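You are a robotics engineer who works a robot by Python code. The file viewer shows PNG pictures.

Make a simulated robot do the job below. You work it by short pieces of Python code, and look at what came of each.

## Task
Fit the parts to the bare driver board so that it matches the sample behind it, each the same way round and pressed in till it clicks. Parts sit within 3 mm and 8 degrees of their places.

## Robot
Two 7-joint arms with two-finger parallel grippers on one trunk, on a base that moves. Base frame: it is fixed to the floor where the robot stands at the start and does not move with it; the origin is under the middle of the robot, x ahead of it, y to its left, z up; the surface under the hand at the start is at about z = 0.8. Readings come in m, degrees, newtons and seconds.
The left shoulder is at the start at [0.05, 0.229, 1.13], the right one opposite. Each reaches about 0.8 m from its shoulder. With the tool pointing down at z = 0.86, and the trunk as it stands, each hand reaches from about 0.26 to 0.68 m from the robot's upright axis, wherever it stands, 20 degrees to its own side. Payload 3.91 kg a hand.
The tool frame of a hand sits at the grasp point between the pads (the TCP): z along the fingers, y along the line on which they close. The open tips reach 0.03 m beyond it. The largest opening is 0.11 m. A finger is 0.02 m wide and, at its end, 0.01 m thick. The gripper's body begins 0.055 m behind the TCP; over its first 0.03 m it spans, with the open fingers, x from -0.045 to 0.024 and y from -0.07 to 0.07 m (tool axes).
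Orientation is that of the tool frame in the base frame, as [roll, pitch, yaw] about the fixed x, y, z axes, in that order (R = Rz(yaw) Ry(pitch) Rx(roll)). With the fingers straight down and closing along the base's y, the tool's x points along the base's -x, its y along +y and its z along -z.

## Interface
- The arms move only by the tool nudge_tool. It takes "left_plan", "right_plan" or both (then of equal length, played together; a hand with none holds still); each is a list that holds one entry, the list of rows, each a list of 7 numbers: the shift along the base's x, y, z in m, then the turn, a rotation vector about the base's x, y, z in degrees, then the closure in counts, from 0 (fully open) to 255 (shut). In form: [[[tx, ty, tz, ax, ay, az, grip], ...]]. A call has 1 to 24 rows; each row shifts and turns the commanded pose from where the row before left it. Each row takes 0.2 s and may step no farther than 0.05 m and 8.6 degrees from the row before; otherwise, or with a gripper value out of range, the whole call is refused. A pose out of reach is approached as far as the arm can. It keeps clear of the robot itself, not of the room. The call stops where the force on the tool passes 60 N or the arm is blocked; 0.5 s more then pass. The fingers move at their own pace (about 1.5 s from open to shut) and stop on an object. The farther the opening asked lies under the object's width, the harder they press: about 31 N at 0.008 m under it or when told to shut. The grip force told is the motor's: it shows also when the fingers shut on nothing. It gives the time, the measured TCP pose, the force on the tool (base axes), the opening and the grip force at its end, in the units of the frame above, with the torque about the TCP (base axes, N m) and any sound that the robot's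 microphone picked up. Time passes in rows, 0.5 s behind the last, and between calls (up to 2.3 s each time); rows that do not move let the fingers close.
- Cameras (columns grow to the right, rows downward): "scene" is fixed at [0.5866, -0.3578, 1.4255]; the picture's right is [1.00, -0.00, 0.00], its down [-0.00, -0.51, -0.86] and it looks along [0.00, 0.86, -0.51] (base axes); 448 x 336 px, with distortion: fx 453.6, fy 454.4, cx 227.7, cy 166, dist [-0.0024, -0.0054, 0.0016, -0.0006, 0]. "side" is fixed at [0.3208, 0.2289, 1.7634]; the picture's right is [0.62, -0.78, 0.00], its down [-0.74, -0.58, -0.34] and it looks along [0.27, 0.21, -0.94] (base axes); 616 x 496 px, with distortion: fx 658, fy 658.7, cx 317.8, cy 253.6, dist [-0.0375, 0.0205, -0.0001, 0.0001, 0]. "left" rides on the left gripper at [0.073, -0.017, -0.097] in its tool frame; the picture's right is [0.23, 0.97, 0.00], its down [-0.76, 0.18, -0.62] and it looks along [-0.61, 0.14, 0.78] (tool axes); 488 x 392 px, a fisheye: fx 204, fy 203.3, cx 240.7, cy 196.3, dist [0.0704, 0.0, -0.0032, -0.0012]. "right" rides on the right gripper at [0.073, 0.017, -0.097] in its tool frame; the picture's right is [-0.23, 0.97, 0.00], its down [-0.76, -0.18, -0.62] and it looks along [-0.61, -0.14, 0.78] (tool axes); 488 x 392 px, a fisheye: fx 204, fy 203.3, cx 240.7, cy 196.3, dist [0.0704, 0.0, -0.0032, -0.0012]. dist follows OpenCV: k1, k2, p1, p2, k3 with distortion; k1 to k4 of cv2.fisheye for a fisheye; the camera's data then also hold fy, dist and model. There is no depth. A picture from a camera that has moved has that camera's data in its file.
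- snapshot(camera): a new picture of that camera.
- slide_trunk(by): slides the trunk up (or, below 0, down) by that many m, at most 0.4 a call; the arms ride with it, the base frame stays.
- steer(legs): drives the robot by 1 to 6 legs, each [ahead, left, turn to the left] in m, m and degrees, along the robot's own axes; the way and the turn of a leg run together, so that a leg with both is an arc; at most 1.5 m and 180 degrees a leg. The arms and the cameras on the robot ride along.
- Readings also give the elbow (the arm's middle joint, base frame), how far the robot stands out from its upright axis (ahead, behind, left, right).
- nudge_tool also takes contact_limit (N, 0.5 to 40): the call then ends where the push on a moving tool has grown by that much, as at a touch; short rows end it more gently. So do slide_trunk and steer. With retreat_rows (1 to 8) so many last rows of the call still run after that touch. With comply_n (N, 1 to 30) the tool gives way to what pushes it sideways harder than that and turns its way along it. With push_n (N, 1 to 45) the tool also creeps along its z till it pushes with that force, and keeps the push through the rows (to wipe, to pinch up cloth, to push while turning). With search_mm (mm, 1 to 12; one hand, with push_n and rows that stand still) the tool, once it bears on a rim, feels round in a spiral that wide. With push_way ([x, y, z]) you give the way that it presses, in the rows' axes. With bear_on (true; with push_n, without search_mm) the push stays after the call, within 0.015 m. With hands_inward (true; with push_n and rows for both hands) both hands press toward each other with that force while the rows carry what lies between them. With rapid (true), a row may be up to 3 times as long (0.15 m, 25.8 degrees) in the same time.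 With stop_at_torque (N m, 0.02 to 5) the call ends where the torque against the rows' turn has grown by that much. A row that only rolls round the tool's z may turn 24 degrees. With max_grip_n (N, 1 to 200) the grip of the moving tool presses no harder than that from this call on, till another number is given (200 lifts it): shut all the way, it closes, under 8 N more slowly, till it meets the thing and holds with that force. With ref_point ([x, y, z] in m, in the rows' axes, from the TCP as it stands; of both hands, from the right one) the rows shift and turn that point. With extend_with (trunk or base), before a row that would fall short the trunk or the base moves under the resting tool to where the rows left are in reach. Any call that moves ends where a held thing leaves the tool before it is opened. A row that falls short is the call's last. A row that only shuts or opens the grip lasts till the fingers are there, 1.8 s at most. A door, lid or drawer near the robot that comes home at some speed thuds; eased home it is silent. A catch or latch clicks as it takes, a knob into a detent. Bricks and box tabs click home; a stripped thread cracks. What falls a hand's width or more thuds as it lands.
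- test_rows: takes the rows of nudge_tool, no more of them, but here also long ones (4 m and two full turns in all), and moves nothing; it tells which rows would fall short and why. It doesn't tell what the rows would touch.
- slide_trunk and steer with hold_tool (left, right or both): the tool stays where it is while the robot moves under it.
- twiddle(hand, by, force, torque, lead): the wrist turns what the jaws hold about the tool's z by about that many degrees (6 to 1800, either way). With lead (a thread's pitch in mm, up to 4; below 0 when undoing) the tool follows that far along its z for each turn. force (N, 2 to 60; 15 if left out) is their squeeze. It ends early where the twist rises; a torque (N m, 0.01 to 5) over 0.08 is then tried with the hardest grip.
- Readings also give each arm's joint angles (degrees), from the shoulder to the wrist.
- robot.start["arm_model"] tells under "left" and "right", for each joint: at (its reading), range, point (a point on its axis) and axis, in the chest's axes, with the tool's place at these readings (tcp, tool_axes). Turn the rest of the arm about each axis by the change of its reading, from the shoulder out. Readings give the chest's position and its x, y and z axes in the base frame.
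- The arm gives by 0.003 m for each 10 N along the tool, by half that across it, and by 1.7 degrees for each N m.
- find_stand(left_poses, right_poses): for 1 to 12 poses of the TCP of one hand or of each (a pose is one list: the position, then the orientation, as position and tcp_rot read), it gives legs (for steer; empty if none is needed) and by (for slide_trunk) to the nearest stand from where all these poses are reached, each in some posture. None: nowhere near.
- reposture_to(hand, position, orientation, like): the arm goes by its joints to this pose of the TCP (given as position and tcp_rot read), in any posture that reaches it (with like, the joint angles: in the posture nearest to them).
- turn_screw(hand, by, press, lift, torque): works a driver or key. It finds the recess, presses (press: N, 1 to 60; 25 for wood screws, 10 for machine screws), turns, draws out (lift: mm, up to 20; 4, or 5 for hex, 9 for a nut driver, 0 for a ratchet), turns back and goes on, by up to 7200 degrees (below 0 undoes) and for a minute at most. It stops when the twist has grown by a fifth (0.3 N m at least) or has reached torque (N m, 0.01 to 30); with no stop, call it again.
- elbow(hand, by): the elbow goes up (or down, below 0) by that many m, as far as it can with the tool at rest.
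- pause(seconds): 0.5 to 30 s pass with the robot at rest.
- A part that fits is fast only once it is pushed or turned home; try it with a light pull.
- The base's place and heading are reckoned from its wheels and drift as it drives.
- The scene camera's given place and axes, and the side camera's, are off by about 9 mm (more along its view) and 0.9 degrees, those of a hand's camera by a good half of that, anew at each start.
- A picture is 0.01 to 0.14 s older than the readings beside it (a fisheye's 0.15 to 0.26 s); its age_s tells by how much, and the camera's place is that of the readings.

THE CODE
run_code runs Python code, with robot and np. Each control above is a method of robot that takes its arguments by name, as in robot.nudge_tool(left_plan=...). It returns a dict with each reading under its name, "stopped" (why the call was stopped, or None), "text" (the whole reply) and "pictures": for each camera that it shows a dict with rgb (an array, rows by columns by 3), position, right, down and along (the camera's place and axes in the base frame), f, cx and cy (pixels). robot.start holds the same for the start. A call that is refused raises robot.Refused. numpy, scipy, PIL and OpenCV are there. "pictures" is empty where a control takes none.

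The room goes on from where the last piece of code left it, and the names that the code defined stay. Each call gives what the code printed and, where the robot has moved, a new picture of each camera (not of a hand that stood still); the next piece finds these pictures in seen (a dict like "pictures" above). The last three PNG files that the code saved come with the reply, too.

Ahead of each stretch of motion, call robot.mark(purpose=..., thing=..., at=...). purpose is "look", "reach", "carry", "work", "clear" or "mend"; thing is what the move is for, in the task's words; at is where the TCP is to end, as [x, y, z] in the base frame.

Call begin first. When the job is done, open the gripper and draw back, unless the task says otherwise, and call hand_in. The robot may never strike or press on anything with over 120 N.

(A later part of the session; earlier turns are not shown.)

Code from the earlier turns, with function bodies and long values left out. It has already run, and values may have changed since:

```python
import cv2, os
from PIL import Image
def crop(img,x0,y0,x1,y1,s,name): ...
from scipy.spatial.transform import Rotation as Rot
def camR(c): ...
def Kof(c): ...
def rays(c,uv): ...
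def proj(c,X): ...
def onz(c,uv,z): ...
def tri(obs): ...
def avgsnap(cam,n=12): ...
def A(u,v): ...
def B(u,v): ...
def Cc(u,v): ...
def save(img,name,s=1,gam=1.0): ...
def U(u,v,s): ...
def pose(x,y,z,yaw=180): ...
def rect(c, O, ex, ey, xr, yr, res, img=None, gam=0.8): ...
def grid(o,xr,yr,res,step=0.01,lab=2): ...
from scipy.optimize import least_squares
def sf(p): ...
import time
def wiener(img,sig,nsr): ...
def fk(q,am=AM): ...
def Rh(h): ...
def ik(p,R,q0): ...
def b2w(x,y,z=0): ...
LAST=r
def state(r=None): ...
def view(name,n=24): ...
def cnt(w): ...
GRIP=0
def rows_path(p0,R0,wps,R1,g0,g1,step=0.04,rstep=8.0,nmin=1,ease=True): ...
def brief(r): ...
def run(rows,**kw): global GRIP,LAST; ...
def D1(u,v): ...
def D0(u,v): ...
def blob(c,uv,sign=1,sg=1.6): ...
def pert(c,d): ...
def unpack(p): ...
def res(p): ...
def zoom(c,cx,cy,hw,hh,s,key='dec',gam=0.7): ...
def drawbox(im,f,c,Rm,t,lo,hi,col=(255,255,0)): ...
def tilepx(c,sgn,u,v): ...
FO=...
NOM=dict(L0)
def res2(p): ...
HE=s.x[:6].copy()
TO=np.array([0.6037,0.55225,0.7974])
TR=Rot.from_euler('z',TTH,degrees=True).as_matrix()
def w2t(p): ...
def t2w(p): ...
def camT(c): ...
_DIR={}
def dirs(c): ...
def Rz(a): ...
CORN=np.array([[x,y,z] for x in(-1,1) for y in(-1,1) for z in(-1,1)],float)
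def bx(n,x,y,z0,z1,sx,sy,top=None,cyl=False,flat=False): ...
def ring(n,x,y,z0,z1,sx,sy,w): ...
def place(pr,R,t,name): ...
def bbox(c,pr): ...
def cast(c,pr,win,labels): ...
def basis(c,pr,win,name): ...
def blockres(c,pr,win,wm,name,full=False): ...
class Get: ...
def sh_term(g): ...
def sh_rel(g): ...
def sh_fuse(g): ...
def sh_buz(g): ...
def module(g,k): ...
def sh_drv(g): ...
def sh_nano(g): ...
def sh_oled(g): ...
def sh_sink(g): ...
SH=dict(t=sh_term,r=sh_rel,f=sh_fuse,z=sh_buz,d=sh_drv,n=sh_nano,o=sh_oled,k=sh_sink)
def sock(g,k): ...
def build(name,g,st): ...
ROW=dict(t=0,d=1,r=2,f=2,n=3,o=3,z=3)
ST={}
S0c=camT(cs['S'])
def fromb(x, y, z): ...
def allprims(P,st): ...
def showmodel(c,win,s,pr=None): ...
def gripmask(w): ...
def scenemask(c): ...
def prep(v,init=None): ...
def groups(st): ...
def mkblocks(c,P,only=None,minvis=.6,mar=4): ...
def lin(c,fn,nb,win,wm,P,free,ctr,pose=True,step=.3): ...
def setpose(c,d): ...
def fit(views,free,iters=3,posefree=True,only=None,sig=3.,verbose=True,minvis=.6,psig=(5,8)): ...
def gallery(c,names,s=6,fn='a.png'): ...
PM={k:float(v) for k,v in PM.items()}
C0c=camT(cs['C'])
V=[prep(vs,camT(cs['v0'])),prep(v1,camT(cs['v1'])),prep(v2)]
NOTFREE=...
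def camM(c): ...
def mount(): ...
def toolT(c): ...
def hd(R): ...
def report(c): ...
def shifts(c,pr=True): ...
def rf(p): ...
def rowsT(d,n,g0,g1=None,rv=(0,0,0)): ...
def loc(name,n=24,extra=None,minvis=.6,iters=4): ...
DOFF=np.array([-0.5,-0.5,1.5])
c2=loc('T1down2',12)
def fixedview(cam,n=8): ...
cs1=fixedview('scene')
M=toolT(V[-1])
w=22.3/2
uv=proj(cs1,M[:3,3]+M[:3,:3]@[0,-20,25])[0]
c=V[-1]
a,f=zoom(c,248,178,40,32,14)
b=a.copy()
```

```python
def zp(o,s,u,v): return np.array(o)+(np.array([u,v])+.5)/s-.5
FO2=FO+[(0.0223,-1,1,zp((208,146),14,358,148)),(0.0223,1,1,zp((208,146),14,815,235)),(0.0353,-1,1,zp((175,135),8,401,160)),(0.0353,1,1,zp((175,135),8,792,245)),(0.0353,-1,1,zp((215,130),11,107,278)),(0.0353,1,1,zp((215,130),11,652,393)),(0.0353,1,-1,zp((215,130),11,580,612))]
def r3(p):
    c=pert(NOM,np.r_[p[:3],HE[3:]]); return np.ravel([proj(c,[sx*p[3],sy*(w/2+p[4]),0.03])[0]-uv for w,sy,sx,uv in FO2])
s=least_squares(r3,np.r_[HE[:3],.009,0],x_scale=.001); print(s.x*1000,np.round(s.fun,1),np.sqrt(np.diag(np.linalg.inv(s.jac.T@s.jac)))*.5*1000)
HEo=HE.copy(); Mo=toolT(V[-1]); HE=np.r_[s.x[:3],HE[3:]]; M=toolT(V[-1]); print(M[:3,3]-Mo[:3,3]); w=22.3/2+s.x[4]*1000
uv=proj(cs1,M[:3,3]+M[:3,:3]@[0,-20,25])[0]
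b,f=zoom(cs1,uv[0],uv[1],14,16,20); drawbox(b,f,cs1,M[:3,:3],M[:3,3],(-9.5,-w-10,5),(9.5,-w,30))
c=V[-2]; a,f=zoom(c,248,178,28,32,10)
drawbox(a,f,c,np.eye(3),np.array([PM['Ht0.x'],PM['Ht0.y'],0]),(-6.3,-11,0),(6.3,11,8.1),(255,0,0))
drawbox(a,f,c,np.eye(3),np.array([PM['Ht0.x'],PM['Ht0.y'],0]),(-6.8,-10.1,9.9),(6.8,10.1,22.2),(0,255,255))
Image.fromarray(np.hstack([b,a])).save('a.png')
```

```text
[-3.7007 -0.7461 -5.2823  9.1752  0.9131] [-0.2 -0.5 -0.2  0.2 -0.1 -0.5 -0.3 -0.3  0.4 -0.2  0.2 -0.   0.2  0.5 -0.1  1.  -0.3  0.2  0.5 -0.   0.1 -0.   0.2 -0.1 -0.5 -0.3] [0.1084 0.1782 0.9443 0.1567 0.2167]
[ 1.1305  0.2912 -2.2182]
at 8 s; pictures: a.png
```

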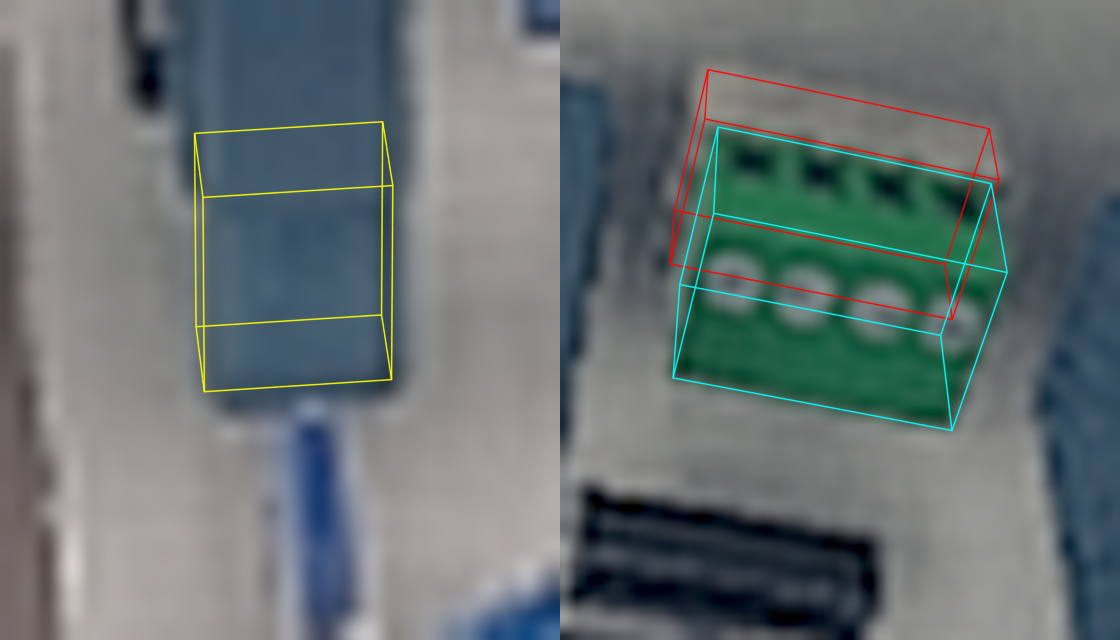

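```python
c=V[-1]; c['gm']=gripmask(c['open']); c['mask']=c['gm']*scenemask(c)
fit([c],[],4); report(c); _=shifts(c); _=shifts(V[-2]); report(V[-2])
a,f=zoom(c,248,178,28,32,10)
drawbox(a,f,c,np.eye(3),np.array([PM['Ht0.x'],PM['Ht0.y'],0]),(-6.3,-11,0),(6.3,11,8.1),(255,0,0))
drawbox(a,f,c,np.eye(3),np.array([PM['Ht0.x'],PM['Ht0.y'],0]),(-6.8,-10.1,9.9),(6.8,10.1,22.2),(0,255,255))
Image.fromarray(np.hstack([zoom(V[-2],248,178,28,32,10)[0],a])).save('a.png')
```

```text
0 {'T1grip': (19, 4.07)} step 3.06
1 {'T1grip': (19, 3.66)} step 1.71
2 {'T1grip': (20, 3.48)} step 1.25
3 {'T1grip': (19, 3.37)} step 0.27
T1grip vis [ -54.48 -193.3    39.07] [-0.03 -0.12 -0.05] | read [ -55.6 -192.3   42. ] [-0.    0.1  -0.21] | cam [ -53.6 -193.3   43.3] [-0.08  0.03 -0.02]
T1grip WNR(364,180):0.32,0.44 Hd2(304,178):-0.02,0.15 Hf2(184,155):0.15,-0.27 Hr0(122,147):-0.04,-0.07 Ht1(179,204):-0.04,0.01 Sd0(429,240):0.07,-0.06 Sd1(410,237):0.08,0.10 Sd2(386,234):0.18,0.10 Sd3(355,229):-0.01,-0.09 Sr0(415,257):0.02,-0.02 Sr1(398,256):0.02,0.18 St0(449,218):-0.25,-0.21 St1(431,213):-0.07,-0.28 St2(409,207):0.05,-0.09 St3(378,199):-0.13,-0.17 Pd2(114,187):0.09,-0.11 Pk2(164,177):-0.16,0.14
T1down WNL(462,211):-0.17,0.02 WNR(364,178):0.36,0.54 Hd3(234,209):0.03,0.04 Hf2(182,154):0.11,-0.16 Hr0(120,145):-0.08,-0.01 Ht0(247,167):-0.06,-0.03 Sd0(429,239):0.24,-0.02 Sd1(411,236):0.22,-0.02 Sd2(386,233):-0.00,0.08 Sd3(356,228):0.06,-0.02 Sr0(415,256):-0.04,-0.05 Sr1(399,256):0.00,0.18 St0(449,217):-0.19,-0.16 St1(432,212):0.02,-0.12 St2(409,206):-0.02,-0.10 St3(379,198):-0.13,-0.10 Pd2(112,186):0.13,-0.13 Pk2(163,175):-0.09,-0.06
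T1down vis [ -52.59 -192.35   38.45] [ 0.15  0.1  -0.03] | read [ -53.4 -191.    41.6] [ 0.1   0.1  -0.21] | cam [ -52.8 -191.9   41.3] [ 0.14  0.02 -0.09]
at 8 s; pictures: a.png
```

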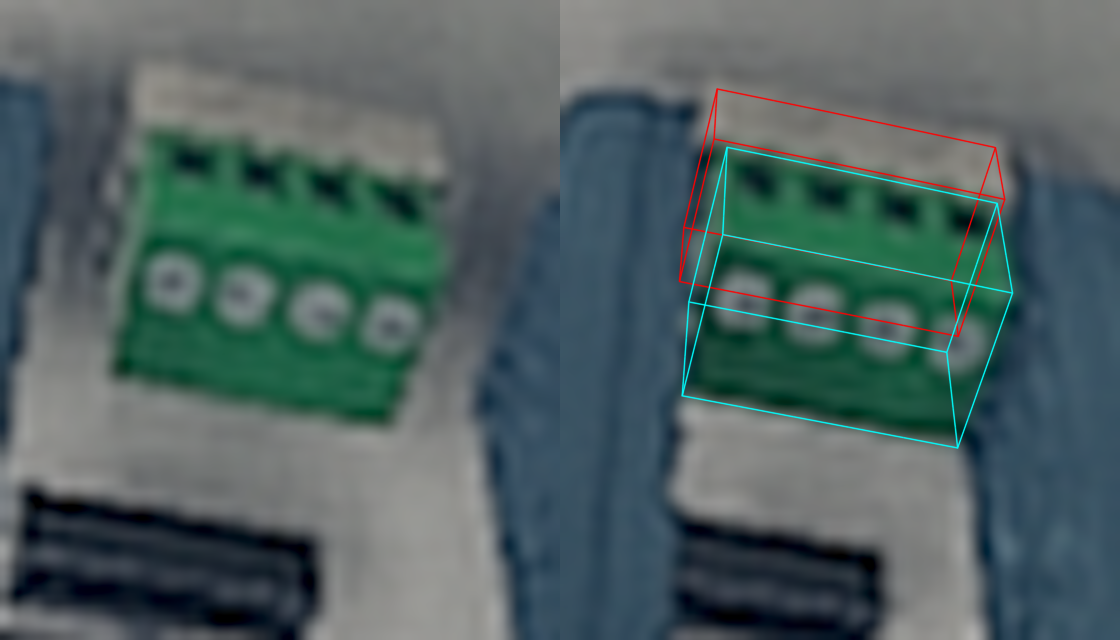

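```python
src=open('fit.py').read()
src=src.replace("        if verbose: print(it,","        conv=float(np.abs(d).max())\n        if verbose: print(it,").replace("'step',round(float(np.abs(d).max()),2))\n","'step',round(float(np.abs(d).max()),2))\n        if conv<tol: break\n").replace("psig=(5,8)):","psig=(5,8),tol=0.12):")
src=src.replace("((-.0095,w/2,0.0),(.0095,w/2+.010,.03))","((-.0095,w/2+.001,0.0),(.0095,w/2+.011,.03))").replace("((-.012,w/2,-.05),(.012,w/2+.016,.006))","((-.012,w/2+.001,-.05),(.012,w/2+.017,.006))")
open('fit.py','w').write(src); exec(src)
for c in V: fit([c],[],12,verbose=False); report(c)
DOFF=np.array([0,-0.5,-3.])
def loc(name,n=24,extra=None,minvis=.6,iters=15):
    v=view(name,n); c=prep(v); c['position']=c['position']+DOFF
    if extra is not None: c['mask']=c['mask']*extra(c)
    fit([c],[],iters,verbose=False,minvis=minvis,psig=(4,5)); fit([c],[],4,verbose=False,minvis=minvis,psig=(4,5)); V.append(c); report(c); return c
def still(n=1,g=None): return [[0,0,0,0,0,0,GRIP if g is None else g]]*n
robot.mark(purpose="mend",thing="terminal block",at=list(map(float,t2w([-54.7,-192.7,46.5]))))
g=cnt(0.029)
r=run(still(1,g)+rowsT([0,0.3,4.5],1,g)+still(1,g)+still(2,255))
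c=loc('T1grip2')
a,f=zoom(c,248,178,40,32,10); Image.fromarray(a).save('a.png')
```

```text
stand vis [ -59.15 -261.73  269.25] [ -0.04  -0.06 -47.46] | read [ -62.8 -261.5  270. ] [ -0.     0.   -47.51] | cam [ -61.1 -262.1  271.4] [ -0.01  -0.08 -47.38]
mat1 vis [ -29.04 -188.85  141.21] [ 0.21 -0.05  0.86] | read [ -30.1 -187.7  143.1] [0.1  0.   0.79] | cam [ -29.3 -188.3  142.4] [0.11 0.02 0.75]
T1hover vis [ -56.27 -193.91   63.36] [ 0.13 -0.12  0.43] | read [ -56.3 -192.3   63.1] [0.1  0.1  0.39] | cam [ -55.9 -193.8   63.1] [0.05 0.1  0.64]
T1down vis [ -52.58 -192.35   38.41] [ 0.15  0.08 -0.03] | read [ -53.4 -191.    41.6] [ 0.1   0.1  -0.21] | cam [ -52.8 -191.9   41.3] [ 0.14  0.02 -0.09]
T1grip vis [ -54.48 -193.3    39.04] [-0.03 -0.15 -0.05] | read [ -55.6 -192.3   42. ] [-0.    0.1  -0.21] | cam [ -53.6 -193.3   43.3] [-0.08  0.03 -0.02]
t 10.1 p [0.571, 0.3574, 0.8451] rot [-179.8, 0.0, -173.7] F [0.9, -3.1, -0.4] T [-0.07, -0.05, -0.02] open 0.0201 gf 30.9 stopped None
   | left joints allow a turn about the tool's z of: [230.0, -100.0]
T1grip2 vis [ -53.29 -192.4    44.16] [-0.11 -0.    0.03] | read [ -54.2 -190.    47.7] [-0.2   0.   -0.11] | cam [ -53.1 -191.4   47.3] [-0.25 -0.04 -0.15]
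at 10 s; pictures: scene, left, side, a.png
```

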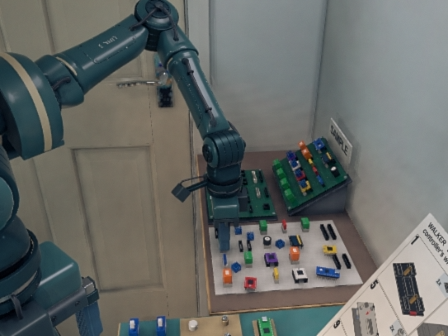

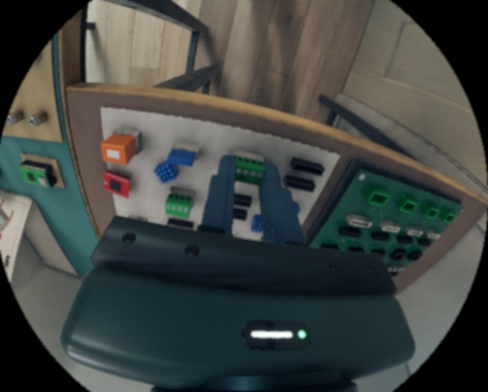

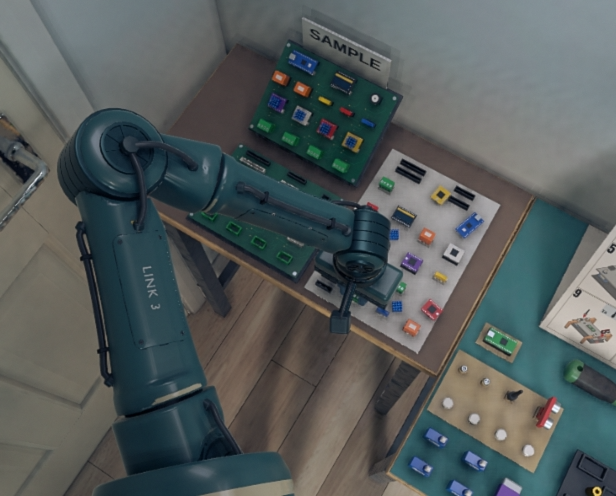

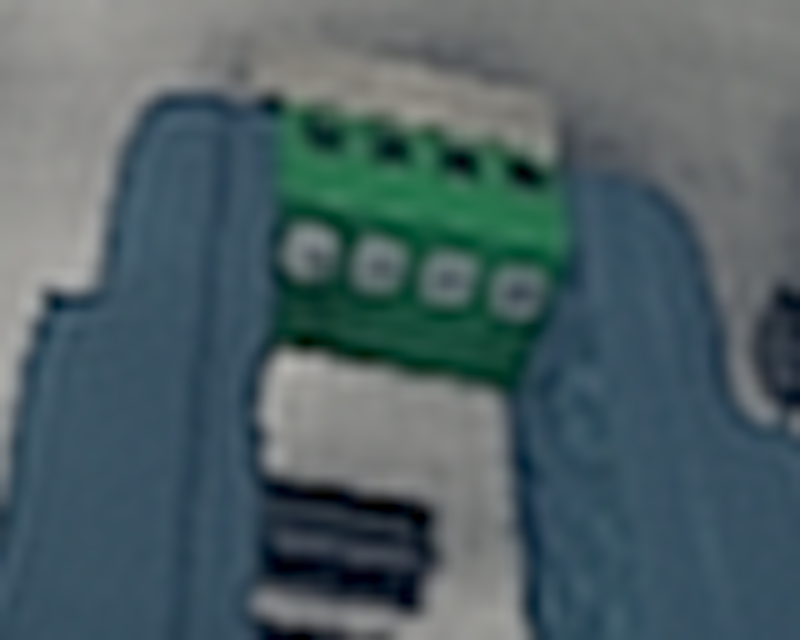

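```python
def pathT(p0,wps,g0,g1=None,turn=0.,speed=35.,tilt=(0,0),rfrac=(0,1),gfrac=(0,1),smooth=True):
    # smooth path in the table frame (mm) through the way points; eased at both ends
    g1=g0 if g1 is None else g1
    P=np.array([p0]+list(wps),float)
    if smooth and len(P)>2:
        Q=[P[0]]
        for i in range(1,len(P)-1):
            a,b,c_=P[i-1],P[i],P[i+1]; l1=np.linalg.norm(b-a); l2=np.linalg.norm(c_-b); rr=min(8,l1/2,l2/2)
            s0=b+(a-b)/l1*rr; s1=b+(c_-b)/l2*rr
            Q+=[(1-t)**2*s0+2*t*(1-t)*b+t*t*s1 for t in np.linspace(0,1,6)]
        P=np.array(Q+[P[-1]])
    # time metric: vertical motion counts 2.5 times
    seg=np.linalg.norm(np.diff(P,axis=0)*[1,1,2.5],axis=1)+1e-9; cs_=np.r_[0,np.cumsum(seg)]; L=cs_[-1]
    n=int(min(23,max(2,np.ceil(1.35*L/speed),np.ceil(abs(turn)/8.3/(rfrac[1]-rfrac[0]))+(1 if turn else 0))))
    u=np.linspace(0,1,n+1); s=.3*u+.7*(3*u**2-2*u**3)
    Q=np.array([np.interp(s*L,cs_,P[:,i]) for i in range(3)]).T
    ru=np.clip((u-rfrac[0])/(rfrac[1]-rfrac[0]),0,1); gu=np.clip((u-gfrac[0])/(gfrac[1]-gfrac[0]),0,1)
    rows=[]
    for i in range(n):
        rv=TR@np.array([tilt[0],tilt[1],turn])*(ru[i+1]-ru[i])
        rows.append([*map(float,TR@(Q[i+1]-Q[i])/1000),*map(float,rv),int(round(g0+(g1-g0)*gu[i+1]))])
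    return rows+[[0,0,0,0,0,0,rows[-1][6]]]
def spos(s): return np.array([PM['row%d'%ROW[s[1]]],PM[s+'.y'],PM['b.z']])
def mark(purpose,thing,pT): robot.mark(purpose=purpose,thing=thing,at=[float(x) for x in t2w(np.array(pT,float)+[0,0,3])])
cg=V[-1]; Mg=toolT(cg); partT=np.eye(4); partT[:3,3]=[PM['Ht0.x'],PM['Ht0.y'],0]
INH=np.linalg.inv(Mg)@partT; print(INH[:3,3])
p=Mg[:3,3].copy(); tgt=spos('St0')+(p-partT[:3,3])+[0,0,13]
mark('carry','terminal block',tgt)
r=run(rowsT([0,0,12],2,255),contact_limit=15)
if not r['stopped'] and r['left_opening']>0.015:
    p=p+[0,0,12]
    r=run(pathT(p,[p+[0,0,16],tgt+[0,0,4],tgt],255))
    ST['Pt0']='hand'; v=view('T1over',40)
    save(v['dec'][90:250,120:400],'a.png',4.5,.8)
```

```text
[ 1.4963 -0.2094 44.1574]
t 11.1 p [0.5708, 0.3573, 0.8577] rot [-180.0, -0.1, -173.7] F [0.5, 0.3, -0.1] T [0.02, 0.04, -0.02] open 0.0201 gf 31.2 stopped None
   | left joints allow a turn about the tool's z of: [230.0, -100.0]
t 13.9 p [0.5386, 0.6176, 0.8693] rot [-179.9, -0.1, -173.7] F [0.7, 0.0, -0.3] T [0.01, 0.02, 0.01] open 0.0201 gf 31.0 stopped None
   | left joints allow a turn about the tool's z of: [180.0, -200.0]
at 14 s; pictures: scene, left, side, a.png
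```

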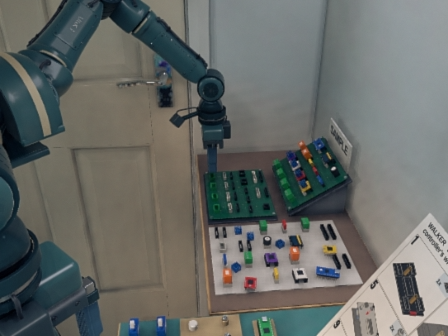

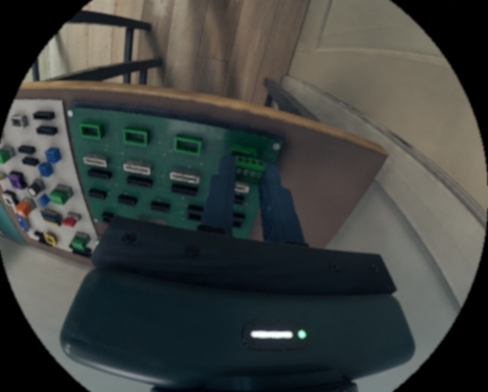

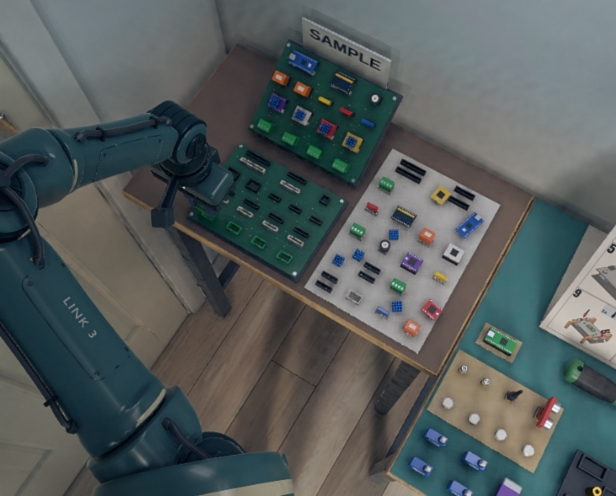

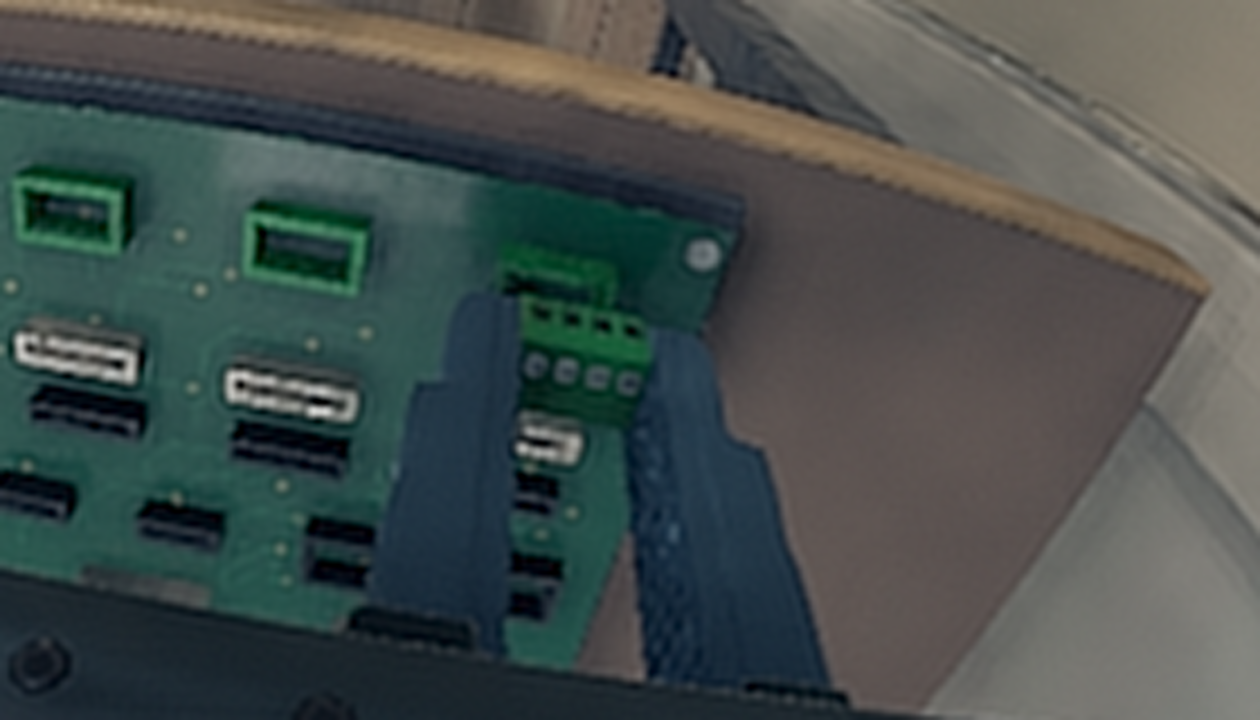

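```python
print(LAST['left_elbow'],LAST['left_joint angles'])
HELD='Pt0'
def heldprims(c,name,inh):
    Mp=toolT(c)@inh; return place(SH[name[1]](Get(PM)),Mp[:3,:3],Mp[:3,3],name)
def heldmask(c):
    m=np.ones((392,488),np.uint8)
    if HELD is None: return m
    pr=heldprims(c,HELD,INH); uv=proj(c,np.concatenate([p['c']+(CORN*p['h'])@p['R'].T for p in pr]))
    cv2.fillConvexPoly(m,cv2.convexHull(np.round(uv).astype(np.int32)),0); return cv2.erode(m,np.ones((7,7),np.uint8))
def loc(name,n=24,minvis=.6,v=None):
    v=v or view(name,n); c=prep(v); c['position']=c['position']+DOFF
    c['mask']=c['gm']*scenemask(c)*heldmask(c)
    fit([c],[],15,verbose=False,minvis=minvis,psig=(4,5)); fit([c],[],6,verbose=False,minvis=minvis,psig=(4,5),tol=.08); V.append(c); report(c); return c
c=loc('T1over',v=v)
src=open('model.py').read()
src=src.replace("    h=g('s.h')\n","    h=g('s.h') if k in 'dno' else g(k+'.kh')\n").replace("g(k+'.kx'),g(k+'.ky'),g('s.w'))\n","g(k+'.kx'),g(k+'.ky'),g(k+'.kw'))\n")
open('model.py','w').write(src); _d=_DIR; exec(src); _DIR=_d
for k in 'trfz': PM[k+'.kh']=PM['s.h']; PM[k+'.kw']=PM['s.w']
free=[k for k in PM if k not in NOTFREE]
t=time.time(); use=[S0c,C0c]+[c for c in V if c['name'] not in('T1grip',)]; o=fit(use,free,4,sig=1.5); print(time.time()-t)
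print({k:v[0] for k,v in o.items() if k[0] not in 'HP'})
for c in V: report(c)
gallery(V[-1],['St1','St2','Sd1','Sf0','Ht0'],6,'a.png'); _=shifts(V[-1])
```

```text
[0.3157, 0.5921, 1.2628] [43.6, 129.8, -95.9, 100.4, 118.8, -45.8, 4.3]
T1over vis [-58.26  73.15  70.85] [-0.16  0.01 -0.06] | read [-57.4  72.2  71.9] [-0.1   0.1  -0.11] | cam [-57.4  72.3  72.6] [-0.02 -0.07  0.03]
0 {'S': (44, 3.65), 'C': (44, 4.02), 'stand': (37, 3.23), 'mat1': (33, 3.17), 'T1hover': (20, 3.17), 'T1down': (20, 3.49), 'T1grip2': (19, 3.43), 'T1over': (27, 3.67)} step 1.04
1 {'S': (44, 3.64), 'C': (44, 4.01), 'stand': (37, 3.23), 'mat1': (33, 3.16), 'T1hover': (20, 3.15), 'T1down': (20, 3.47), 'T1grip2': (19, 3.39), 'T1over': (27, 3.61)} step 0.69
2 {'S': (44, 3.64), 'C': (44, 4.01), 'stand': (37, 3.24), 'mat1': (33, 3.16), 'T1hover': (20, 3.14), 'T1down': (20, 3.46), 'T1grip2': (19, 3.37), 'T1over': (27, 3.6)} step 0.41
3 {'S': (44, 3.65), 'C': (44, 4.0), 'stand': (37, 3.24), 'mat1': (33, 3.17), 'T1hover': (20, 3.14), 'T1down': (20, 3.45), 'T1grip2': (19, 3.36), 'T1over': (27, 3.59)} step 0.32
75.10348868370056
{'t.z0': 9.94, 't.z1': 22.63, 't.sx': 13.39, 't.sy': 20.23, 't.scx': -2.25, 't.p': 5.05, 't.sd': 3.97, 't.ez': 13.89, 't.kx': 12.79, 't.ky': 22.14, 'r.z0': 13.3, 'r.z1': 26.83, 'r.sx': 14.4, 'r.sy': 19.71, 'r.lx': 6.18, 'r.ly': 10.12, 'r.kx': 15.72, 'r.ky': 20.83, 'f.z0': 10.92, 'f.z1': 21.34, 'f.sx': 4.97, 'f.sy': 17.67, 'f.kx': 7.12, 'f.ky': 20.68, 'z.z0': 8.99, 'z.z1': 19.6, 'z.d': 16.47, 'z.ld': 11.05, 'z.kx': 13.89, 'z.ky': 14.03, 'm.hz': 7.02, 'd.z1': 12.16, 'd.sx': 20.76, 'd.sy': 25.94, 'd.r': 8.52, 'd.hl': 22.63, 'd.ky': 26.27, 'd.cy': 0.07, 'd.ch': 1.13, 'd.cs': 10.7, 'd.py': 10.11, 'd.pd': 4.21, 'n.z1': 11.89, 'n.sx': 18.82, 'n.sy': 43.22, 'n.r': 7.99, 'n.hl': 40.82, 'n.ky':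 44.63, 'n.cy': -2.04, 'n.by': -12.95, 'n.uy': 17.69, 'n.uh': 3.15, 'o.z1': 10.22, 'o.sx': 23.28, 'o.sy': 33.2, 'o.r': 10.08, 'o.hl': 32.19, 'o.ky': 34.24, 'o.gh': 2.21, 'o.gx': 16.74, 'o.gy': 29.26, 'o.yx': 6.6, 'o.yw': 3.05, 'k.s': 13.54, 'k.w': 2.01, 'k.zb': 6.6, 'k.z1': 11.62, 's.h': 8.45, 's.w': 1.2, 's.mw': 6.48, 'b.z': 11.07, 'b.wd': 5.63, 'row0': -57.8, 'row1': -17.53, 'row2': 20.13, 'row3': 57.46, 'St0.y': 69.76, 'St1.y': 23.08, 'St2.y': -23.76, 'St3.y': -70.32, 'Sd0.y': 69.74, 'Sd1.y': 23.13, 'Sd2.y': -23.73, 'Sd3.y': -70.25, 'Sr0.y': 78.9, 'Sr1.y': 38.22, 'Sf0.y': -2.3, 'Sf1.y': -40.72, 'Sf2.y': -79.1, 'Sn0.y': 58.46, 'So0.y': -14.39, 'Sz0.y': -73.3, 't.kh': 7.97, 't.kw': 1.87, 'r.kh': 8.01, 'r.kw': 1.9, 'f.kh': 7.8, 'f.kw': 1.5, 'z.kh': 8.06, 'z.kw': 1.91}
stand vis [ -58.99 -262.11  269.56] [ -0.04   0.01 -47.44] | read [ -62.8 -261.5  270. ] [ -0.     0.   -47.51] | cam [ -61.1 -262.1  271.4] [ -0.01  -0.08 -47.38]
mat1 vis [ -29.01 -189.1   141.52] [ 0.25 -0.01  0.87] | read [ -30.1 -187.7  143.1] [0.1  0.   0.79] | cam [ -29.3 -188.3  142.4] [0.11 0.02 0.75]
T1hover vis [ -56.21 -194.16   63.61] [ 0.19 -0.05  0.46] | read [ -56.3 -192.3   63.1] [0.1  0.1  0.39] | cam [ -55.9 -193.8   63.1] [0.05 0.1  0.64]
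T1down vis [ -52.56 -192.58   38.65] [0.2  0.11 0.  ] | read [ -53.4 -191.    41.6] [ 0.1   0.1  -0.21] | cam [ -52.8 -191.9   41.3] [ 0.14  0.02 -0.09]
T1grip vis [ -54.48 -193.3    39.04] [-0.03 -0.15 -0.05] | read [ -55.6 -192.3   42. ] [-0.    0.1  -0.21] | cam [ -53.6 -193.3   43.3] [-0.08  0.03 -0.02]
T1grip2 vis [ -53.29 -192.66   44.39] [-0.07 -0.03  0.06] | read [ -54.2 -190.    47.7] [-0.2   0.   -0.11] | cam [ -53.1 -191.4   47.3] [-0.25 -0.04 -0.15]
T1over vis [-58.37  73.02  71.31] [-0.11  0.01 -0.05] | read [-57.4  72.2  71.9] [-0.1   0.1  -0.11] | cam [-57.4  72.3  72.6] [-0.02 -0.07  0.03]
T1over WNL(275,146):0.20,0.18 WNR(70,112):-1.20,0.33 WFR(96,219):-0.93,0.57 Hd2(45,122):-0.23,0.07 Hd3(28,154):-0.10,-0.06 Hf1(72,216):0.28,-0.02 Ho0(51,216):0.10,0.13 Ho1(43,238):-0.14,0.02 Hr1(26,204):0.20,0.02 Ht2(59,192):0.11,-0.09 Ht3(79,239):0.02,0.02 Hz0(36,186):0.08,-0.09 Sd1(185,181):-0.17,-0.08 Sd2(138,173):0.11,0.01 Sd3(98,166):0.28,-0.05 Sf0(160,205):-0.05,0.27 Sf1(127,199):0.04,0.07 Sf2(97,193):-0.22,-0.17 St1(188,143):-0.04,0.07 St2(136,135):-0.06,-0.07 St3(92,129):0.04,0.03 Pd3(50,238):-0.33,-0.03 Pn0(22,222):0.12,0.11 Pk0(51,156):-0.05,0.12 Pk1(43,170):0.07,-0.11 Pk3(42,201):0.02,0.06
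at 14 s; pictures: a.png
```

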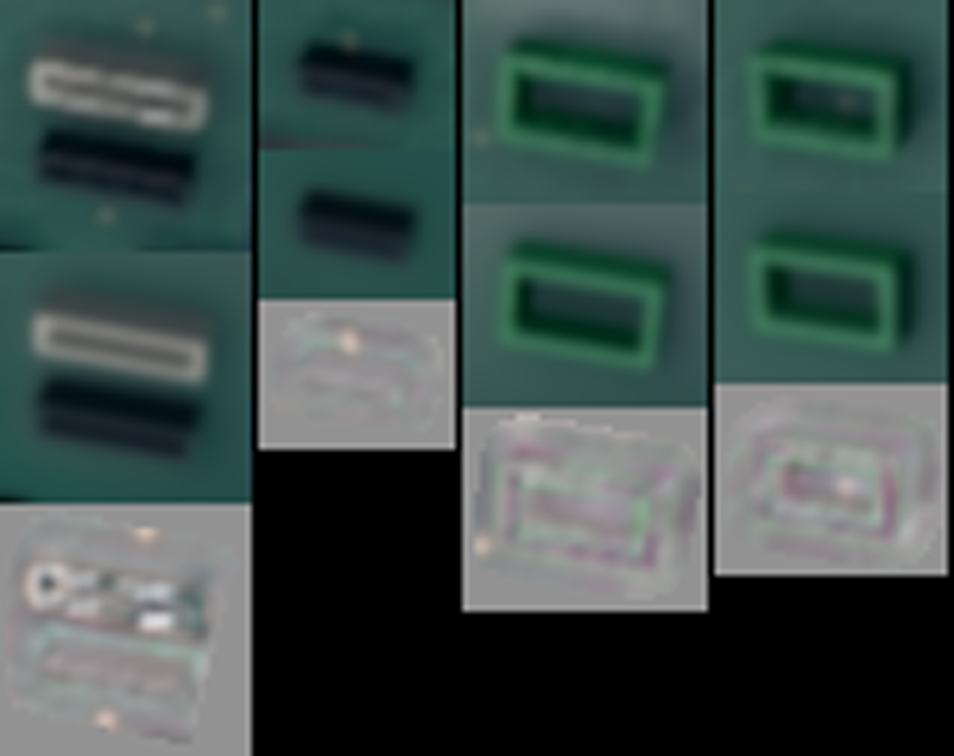

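```python
src=r'''
def calib(vs_,show=True):
    D=[]
    for c in vs_:
        raw=c['raw']; Mn=camM(NOM); g=camM(raw)@np.linalg.inv(Mn)
        D.append((camM(c),(raw['tp']+g[:3,3])/2*1000,Rot.from_matrix([raw['tR'],g[:3,:3]]).mean().as_matrix()))
    def f(p,prior=True):
        Rw=Rot.from_rotvec(p[4:7]/1000).as_matrix()@TR; Mi=camM(pert(NOM,HE+p[7:13]/1000)); Mi[:3,3]*=1000; Mi=np.linalg.inv(Mi); o=[]
        for M,tp,tR in D:
            W=np.eye(4); W[:3,:3]=Rw@M[:3,:3]; W[:3,3]=TO*1000+p[1:4]+Rw@M[:3,3]*(1+p[0]/100); W=W@Mi
            o.append(np.r_[(W[:3,3]-tp)/.8,Rot.from_matrix(W[:3,:3]@tR.T).as_rotvec()/.0018])
        if not prior: return np.array(o)*[.8,.8,.8,.103,.103,.103]
        return np.r_[np.ravel(o),p[4:6]/2,p[7:10]/[.4,.6,1.],p[10:13]/5]
    s=least_squares(f,np.zeros(13))
    if show: print('scale%',s.x[0].round(2),'table',s.x[1:7].round(2),'mount',s.x[7:].round(2),'sd',np.sqrt(np.diag(np.linalg.inv(s.jac.T@s.jac))).round(2)); print('rms',f(s.x,False).std(0).round(2))
    return s.x
def applycalib(p):
    global TO,TR,HE
    k=1+p[0]/100
    for key in PM:
        if not key.endswith(('.a','.da')): PM[key]*=k
    for c in V+[S0c,C0c]: c['position']=c['position']*k
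    TO=TO+p[1:4]/1000; TR=Rot.from_rotvec(p[4:7]/1000).as_matrix()@TR; HE=HE+p[7:13]/1000
def inhand(c,name,inh,free=('h.x','h.y','h.rz'),iters=10,show=None,sig=dict(x=1.5,y=.7,z=.5,rx=1.5,ry=2.,rz=2.)):
    M0=toolT(c)@inh; Q=dict(PM); Q.update({'h.'+k:0. for k in('x','y','z','rx','ry','rz')})
    def pose(g):
        M=M0.copy(); R=Rot.from_rotvec([g('h.rx'),g('h.ry'),g('h.rz')],degrees=True).as_matrix(); pv=M0[:3,3]+M0[:3,2]*12
        M[:3,:3]=R@M0[:3,:3]; M[:3,3]=pv+R@(M0[:3,3]-pv)+[g('h.x'),g('h.y'),g('h.z')]; return M
    def fn(g): M=pose(g); return place(SH[name[1]](g),M[:3,:3],M[:3,3],name)
    pr=fn(Get(Q)); uv=proj(c,np.concatenate([p['c']+(CORN*p['h'])@p['R'].T for p in pr])); win=[int(uv[:,0].min())-12,int(uv[:,1].min())-6,int(uv[:,0].max())+13,int(uv[:,1].max())+7]
    hull=np.zeros((win[3]-win[1],win[2]-win[0]),np.uint8); cv2.fillConvexPoly(hull,cv2.convexHull(np.round(uv-win[:2]).astype(np.int32)),1)
    wm=cv2.dilate(hull,cv2.getStructuringElement(cv2.MORPH_ELLIPSE,(9,9))).astype(np.float32)
    st={k:w for k,w in c['st'].items() if k!=name}; nb=[]
    for n,p in allprims(PM,st).items():
        b=bbox(c,p)
        if n in('mat','pcb') or(b[:,0].min()<win[2] and b[:,2].max()>win[0] and b[:,1].min()<win[3] and b[:,3].max()>win[1]): nb+=p
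    Mt=toolT(c); w=c['open']*500+PADOUT
    for s in(-1,1): nb+=place([bx('f',0,s*(w+5),-30,30,19,10)],Mt[:3,:3],Mt[:3,3],'fing%d'%s)
    for it in range(iters):
        r,J,M,I=lin(c,fn,nb,win,wm,Q,free,M0[:3,3],False); wt=1/(((r**2).mean()+4)*3*(1+6*c['blur']**2)); Jm=np.array([J[k] for k in free])
        sp=np.array([sig.get(k[2:],1) if k[0]=='h' else 1.5 for k in free]); cur=np.array([Q[k]-(0 if k[0]=='h' else PM[k]) for k in free]); C=np.linalg.inv(wt*Jm@Jm.T+np.diag(1/sp**2)); d=C@(wt*Jm@r-cur/sp**2)
        for k,e in zip(free,d): Q[k]+=float(np.clip(e*1.2,-1,1))
        if np.abs(d).max()<.03: break
    print('in hand',{k:(round(Q[k],2),round(float(np.sqrt(C[i,i])),2)) for i,k in enumerate(free)},'rms',round(float(np.sqrt((r**2).mean())),2))
    if show: save(np.hstack([c['dec'][win[1]:win[3],win[0]:win[2]],I,M]),show,7,.7)
    return np.linalg.inv(Mt)@pose(Get(Q))
'''
open('cal.py','w').write(src); exec(src); PADOUT=0.3
NOTFREE-={'b.wx','b.wy'}
print(fit([S0c,C0c]+V,['b.wx','b.wy'],3,posefree=False,only=['WNL','WNR','WFL','WFR'],verbose=False))
for c in V: fit([c],[],6,verbose=False)
good=lambda:[c for c in V if c['name'] not in('T1hover','stand')]
p=calib(V); p=calib(good())
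```

```text
{'b.wx': (70.78, 0.04), 'b.wy': (96.26, 0.04)}
scale% -0.69 table [-0.92 -0.91  3.52 -1.03 -1.59 -4.65] mount [ 0.31 -0.34 -0.76  2.05  2.2  -2.46] sd [0.25 0.94 0.81 1.05 1.28 1.39 2.73 0.38 0.56 0.89 1.47 2.05 2.32]
rms [0.69 0.5  1.19 0.07 0.08 0.08]
scale% -0.92 table [-0.55 -1.19  3.67 -1.58 -0.16 -4.08] mount [-0.   -0.    0.    0.47  1.53 -1.53] sd [0.31 1.06 0.89 1.13 1.61 1.82 2.81 0.4  0.6  1.   1.94 2.26 2.48]
rms [0.17 0.44 0.63 0.08 0.07 0.07]
at 14 s; pictures: none, as the robot has not moved
```

```python
applycalib(p); DOFF=np.zeros(3)
for c in V: report(c)
byname=lambda n:[c for c in V if c['name']==n][-1]
cg=byname('T1grip2'); partT=np.eye(4); partT[:3,3]=[PM['Ht0.x'],PM['Ht0.y'],0]; INH0=np.linalg.inv(toolT(cg))@partT
I1=inhand(cg,'Pt0',INH0,show='a.png'); I2=inhand(V[-1],'Pt0',INH0,show='b.png')
def offs(c,inh,s):
    M=toolT(c)@inh; tip=M[:3,3]+M[:3,2]*2; d=tip-spos(s)-[0,0,2]; print('part-socket',d.round(2),'rot',Rot.from_matrix(M[:3,:3]).as_euler('xyz',degrees=True).round(2),'inh',inh[:3,3].round(2)); return d,M
for i_ in (INH0,I1,I2): offs(V[-1],i_,'St0')
```

```text
stand vis [ -57.7  -259.89  266.1 ] [ -0.04   0.05 -47.32] | read [ -61.1 -261.   265.9] [  0.06   0.07 -47.28] | cam [ -59.4 -261.7  267.3] [  0.05  -0.01 -47.15]
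mat1 vis [ -28.12 -187.    139.22] [0.27 0.02 0.99] | read [ -28.7 -186.9  139.1] [ 0.19 -0.    1.02] | cam [ -27.9 -187.5  138.4] [0.2  0.01 0.99]
T1hover vis [ -55.09 -191.98   62.05] [ 0.2  -0.03  0.58] | read [ -54.9 -191.5   59.1] [0.19 0.1  0.62] | cam [ -54.4 -193.    59.1] [0.14 0.09 0.87]
T1down vis [ -51.47 -190.43   37.32] [0.21 0.14 0.13] | read [ -51.9 -190.1   37.6] [0.19 0.1  0.02] | cam [ -51.4 -191.    37.4] [0.23 0.02 0.15]
T1grip vis [ -53.34 -191.38   37.96] [ 0.03 -0.07  0.11] | read [ -54.2 -191.5   38. ] [0.09 0.1  0.02] | cam [ -52.1 -192.5   39.4] [0.01 0.03 0.21]
T1grip2 vis [ -52.2  -190.51   43.  ] [-0.06  0.    0.18] | read [ -52.8 -189.1   43.7] [-0.11 -0.    0.12] | cam [ -51.6 -190.5   43.3] [-0.16 -0.04  0.08]
T1over vis [-57.23  72.72  69.68] [-0.11  0.04  0.07] | read [-57.   73.   68.3] [-0.01  0.1   0.12] | cam [-57.1  73.   69. ] [ 0.07 -0.07  0.26]
in hand {'h.x': (0.25, 0.06), 'h.y': (0.71, 0.09), 'h.rz': (-0.08, 0.48)} rms 3.5
in hand {'h.x': (0.32, 0.08), 'h.y': (0.7, 0.12), 'h.rz': (0.21, 0.68)} rms 3.06
part-socket [-2.05  2.99 15.71] rot [-0.05  0.04 -0.11] inh [ 2.06 -0.53 43.  ]
part-socket [-1.8   3.71 15.71] rot [-0.05  0.04 -0.19] inh [ 1.81  0.18 43.  ]
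part-socket [-1.73  3.69 15.71] rot [-0.05  0.04  0.09] inh [ 1.74  0.17 43.  ]
at 14 s; pictures: a.png, b.png
```

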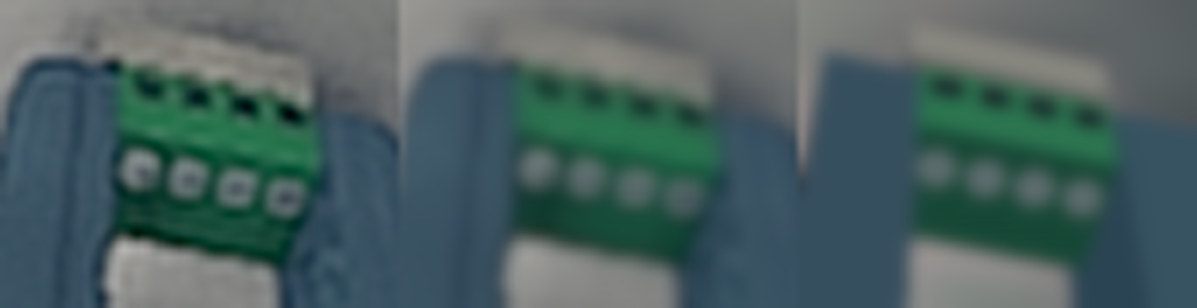

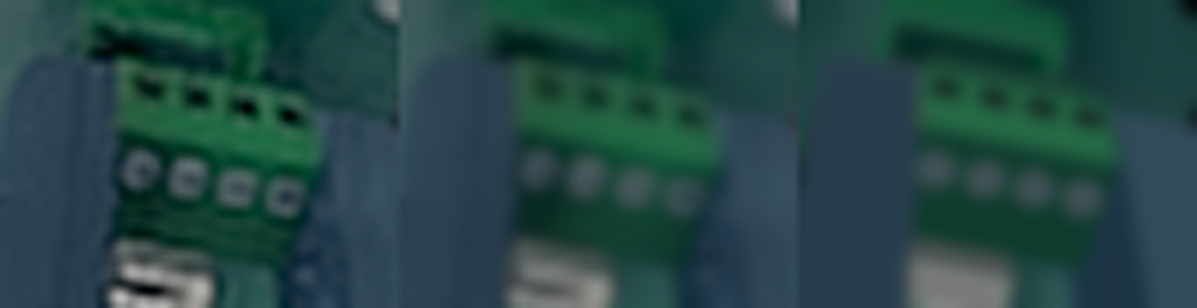

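```python
INH=I2
d,M=offs(V[-1],INH,'St0'); mv=np.array([-d[0],-d[1],10-d[2]])
mark('carry','terminal block',toolT(V[-1])[:3,3]+mv)
r=run(rowsT([mv[0],mv[1],mv[2]*.6],1,255)+rowsT([0,0,mv[2]*.4],1,255)+still(1))
c=loc('T1near'); I3=inhand(c,'Pt0',INH,show='a.png'); d,M=offs(c,I3,'St0')
```

```text
part-socket [-1.73  3.69 15.71] rot [-0.05  0.04  0.09] inh [ 1.74  0.17 43.  ]
t 14.6 p [0.54, 0.6134, 0.8621] rot [-179.9, -0.1, -173.7] F [0.4, 0.1, -0.8] T [-0.01, -0.06, -0.03] open 0.0201 gf 31.2 stopped None
   | left joints allow a turn about the tool's z of: [180.0, -190.0]
T1near vis [-56.55  69.23  64.1 ] [-0.01  0.16  0.05] | read [-56.1  68.7  61.1] [-0.01  0.1   0.12] | cam [-55.7  68.1  63.1] [-0.05  0.05  0.2 ]
in hand {'h.x': (0.03, 0.09), 'h.y': (0.01, 0.12), 'h.rz': (0.13, 0.73)} rms 3.22
part-socket [-1.12  0.27 10.14] rot [0.05 0.16 0.2 ] inh [ 1.72  0.17 43.  ]
at 15 s; pictures: scene, left, side, a.png
```

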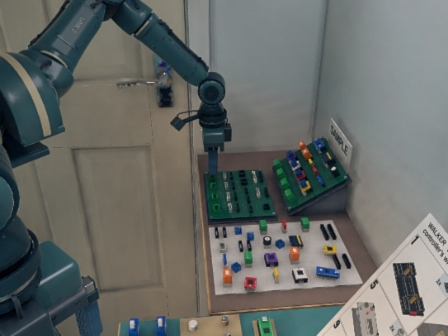

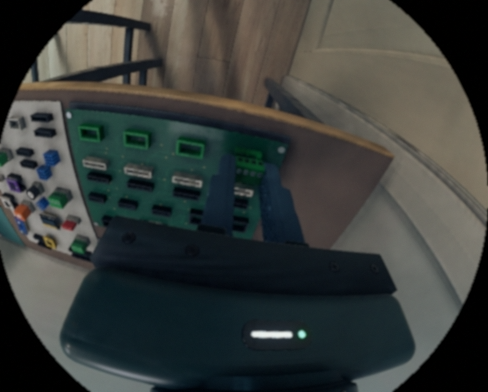

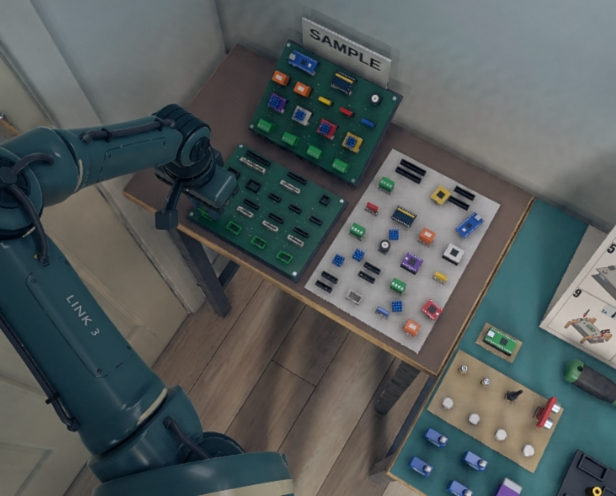

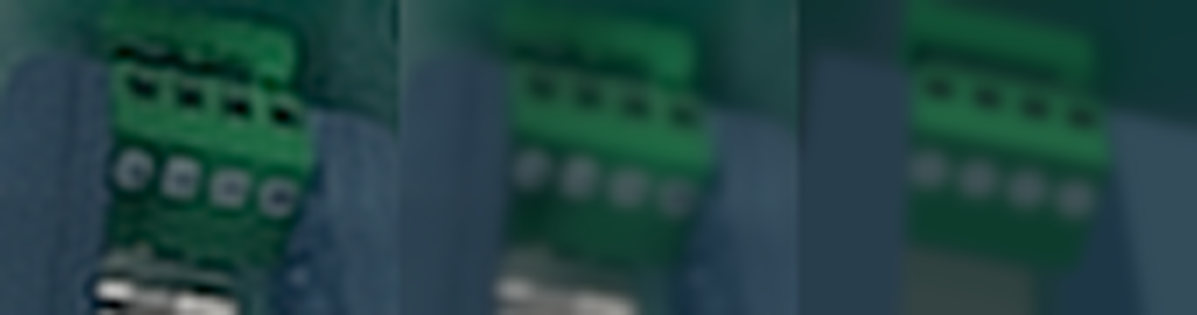

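```python
mark('carry','terminal block',toolT(V[-1])[:3,3]+[1.1,-.3,-10])
r=run(rowsT([-d[0],-d[1],-1],1,255)+rowsT([0,0,-9.5],4,255)+still(1),contact_limit=6)
c=loc('T1in'); I3=inhand(c,'Pt0',INH,show='a.png'); d,M=offs(c,I3,'St0')
```

```text
t 16.4 p [0.5407, 0.6116, 0.8542] rot [179.9, -0.1, -173.7] F [-0.6, -1.2, -0.5] T [0.05, 0.07, 0.07] open 0.0201 gf 30.7 stopped stopped in row 6 (left hand): the force on the tool changed by as much as was asked; the commanded pose now lies on the row's line, as far along as the tool got
   | left joints allow a turn about the tool's z of: [180.0, -190.0]
   | heard: snap
   | stopped in row 6 (left hand): the force on the tool changed by as much as was asked; the commanded pose now lies on the row's line, as far along as the tool got
T1in vis [-55.67  68.78  54.01] [0.17 0.17 0.2 ] | read [-55.6  66.8  53.2] [0.19 0.1  0.12] | cam [-55.3  68.   53.6] [0.2  0.11 0.31]
in hand {'h.x': (-0.04, 0.08), 'h.y': (0.08, 0.11), 'h.rz': (0.01, 0.65)} rms 2.62
part-socket [-0.32  0.02  0.05] rot [0.22 0.17 0.24] inh [ 1.79  0.25 43.  ]
at 16 s; pictures: scene, left, side, a.png
```

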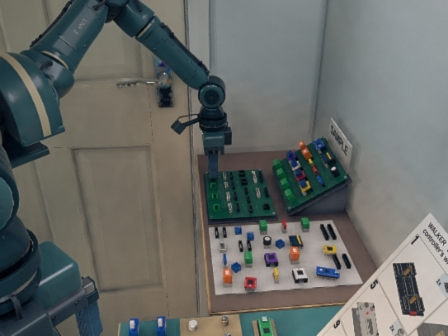

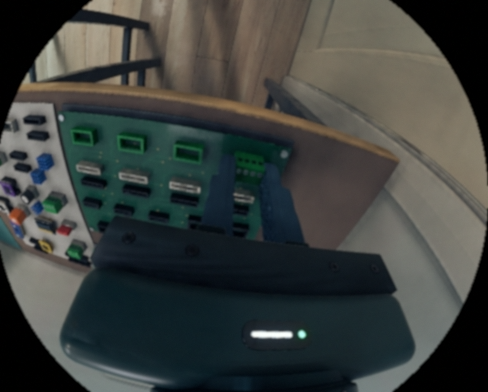

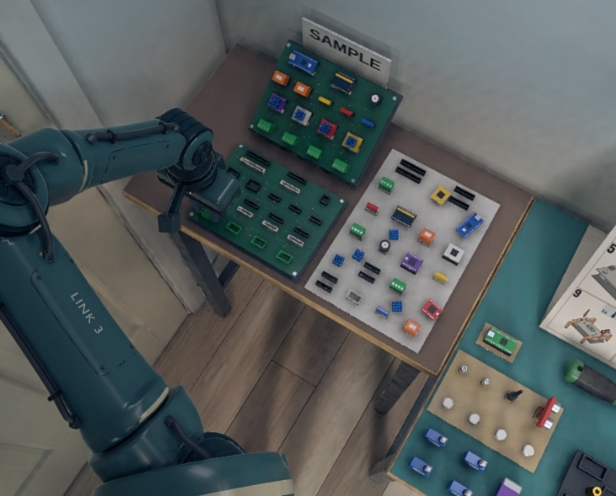

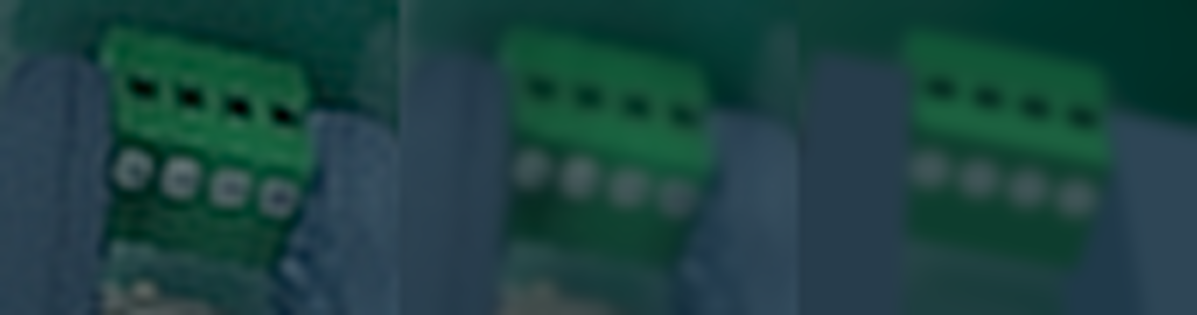

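```python
mark('work','terminal block',toolT(V[-1])[:3,3])
r=run(rowsT([0,0,-3],2,255)+still(3))
c=loc('T1press',10); d,M=offs(c,INH,'St0'); V.pop()
r=run(rowsT([0,0,4],3,255)+still(3))
c=loc('T1pull',10); d,M=offs(c,INH,'St0'); V.pop()
```

```text
t 17.4 p [0.5408, 0.6116, 0.8542] rot [179.9, -0.2, -173.7] F [-3.5, -1.2, 7.4] T [0.04, 0.13, 0.06] open 0.0201 gf 30.7 stopped None
   | left joints allow a turn about the tool's z of: [180.0, -190.0]
T1press vis [-55.65  68.79  54.02] [0.18 0.21 0.22] | read [-55.5  66.8  53.2] [0.19 0.2  0.12] | cam [-55.3  67.9  53.7] [0.22 0.16 0.32]
part-socket [-0.28 -0.05  0.06] rot [0.23 0.21 0.24] inh [ 1.74  0.17 43.  ]
t 18.7 p [0.5408, 0.6116, 0.8542] rot [180.0, -0.2, -173.7] F [-2.4, -2.4, -1.9] T [0.0, 0.03, 0.07] open 0.0201 gf 30.6 stopped None
   | left joints allow a turn about the tool's z of: [180.0, -190.0]
T1pull vis [-55.62  68.82  54.01] [0.08 0.25 0.18] | read [-55.5  66.8  53.2] [0.09 0.2  0.12] | cam [-53.4  66.7  53.9] [0.01 0.24 0.26]
part-socket [-0.28 -0.08  0.05] rot [0.14 0.25 0.2 ] inh [ 1.74  0.17 43.  ]
at 19 s; pictures: scene, side
```

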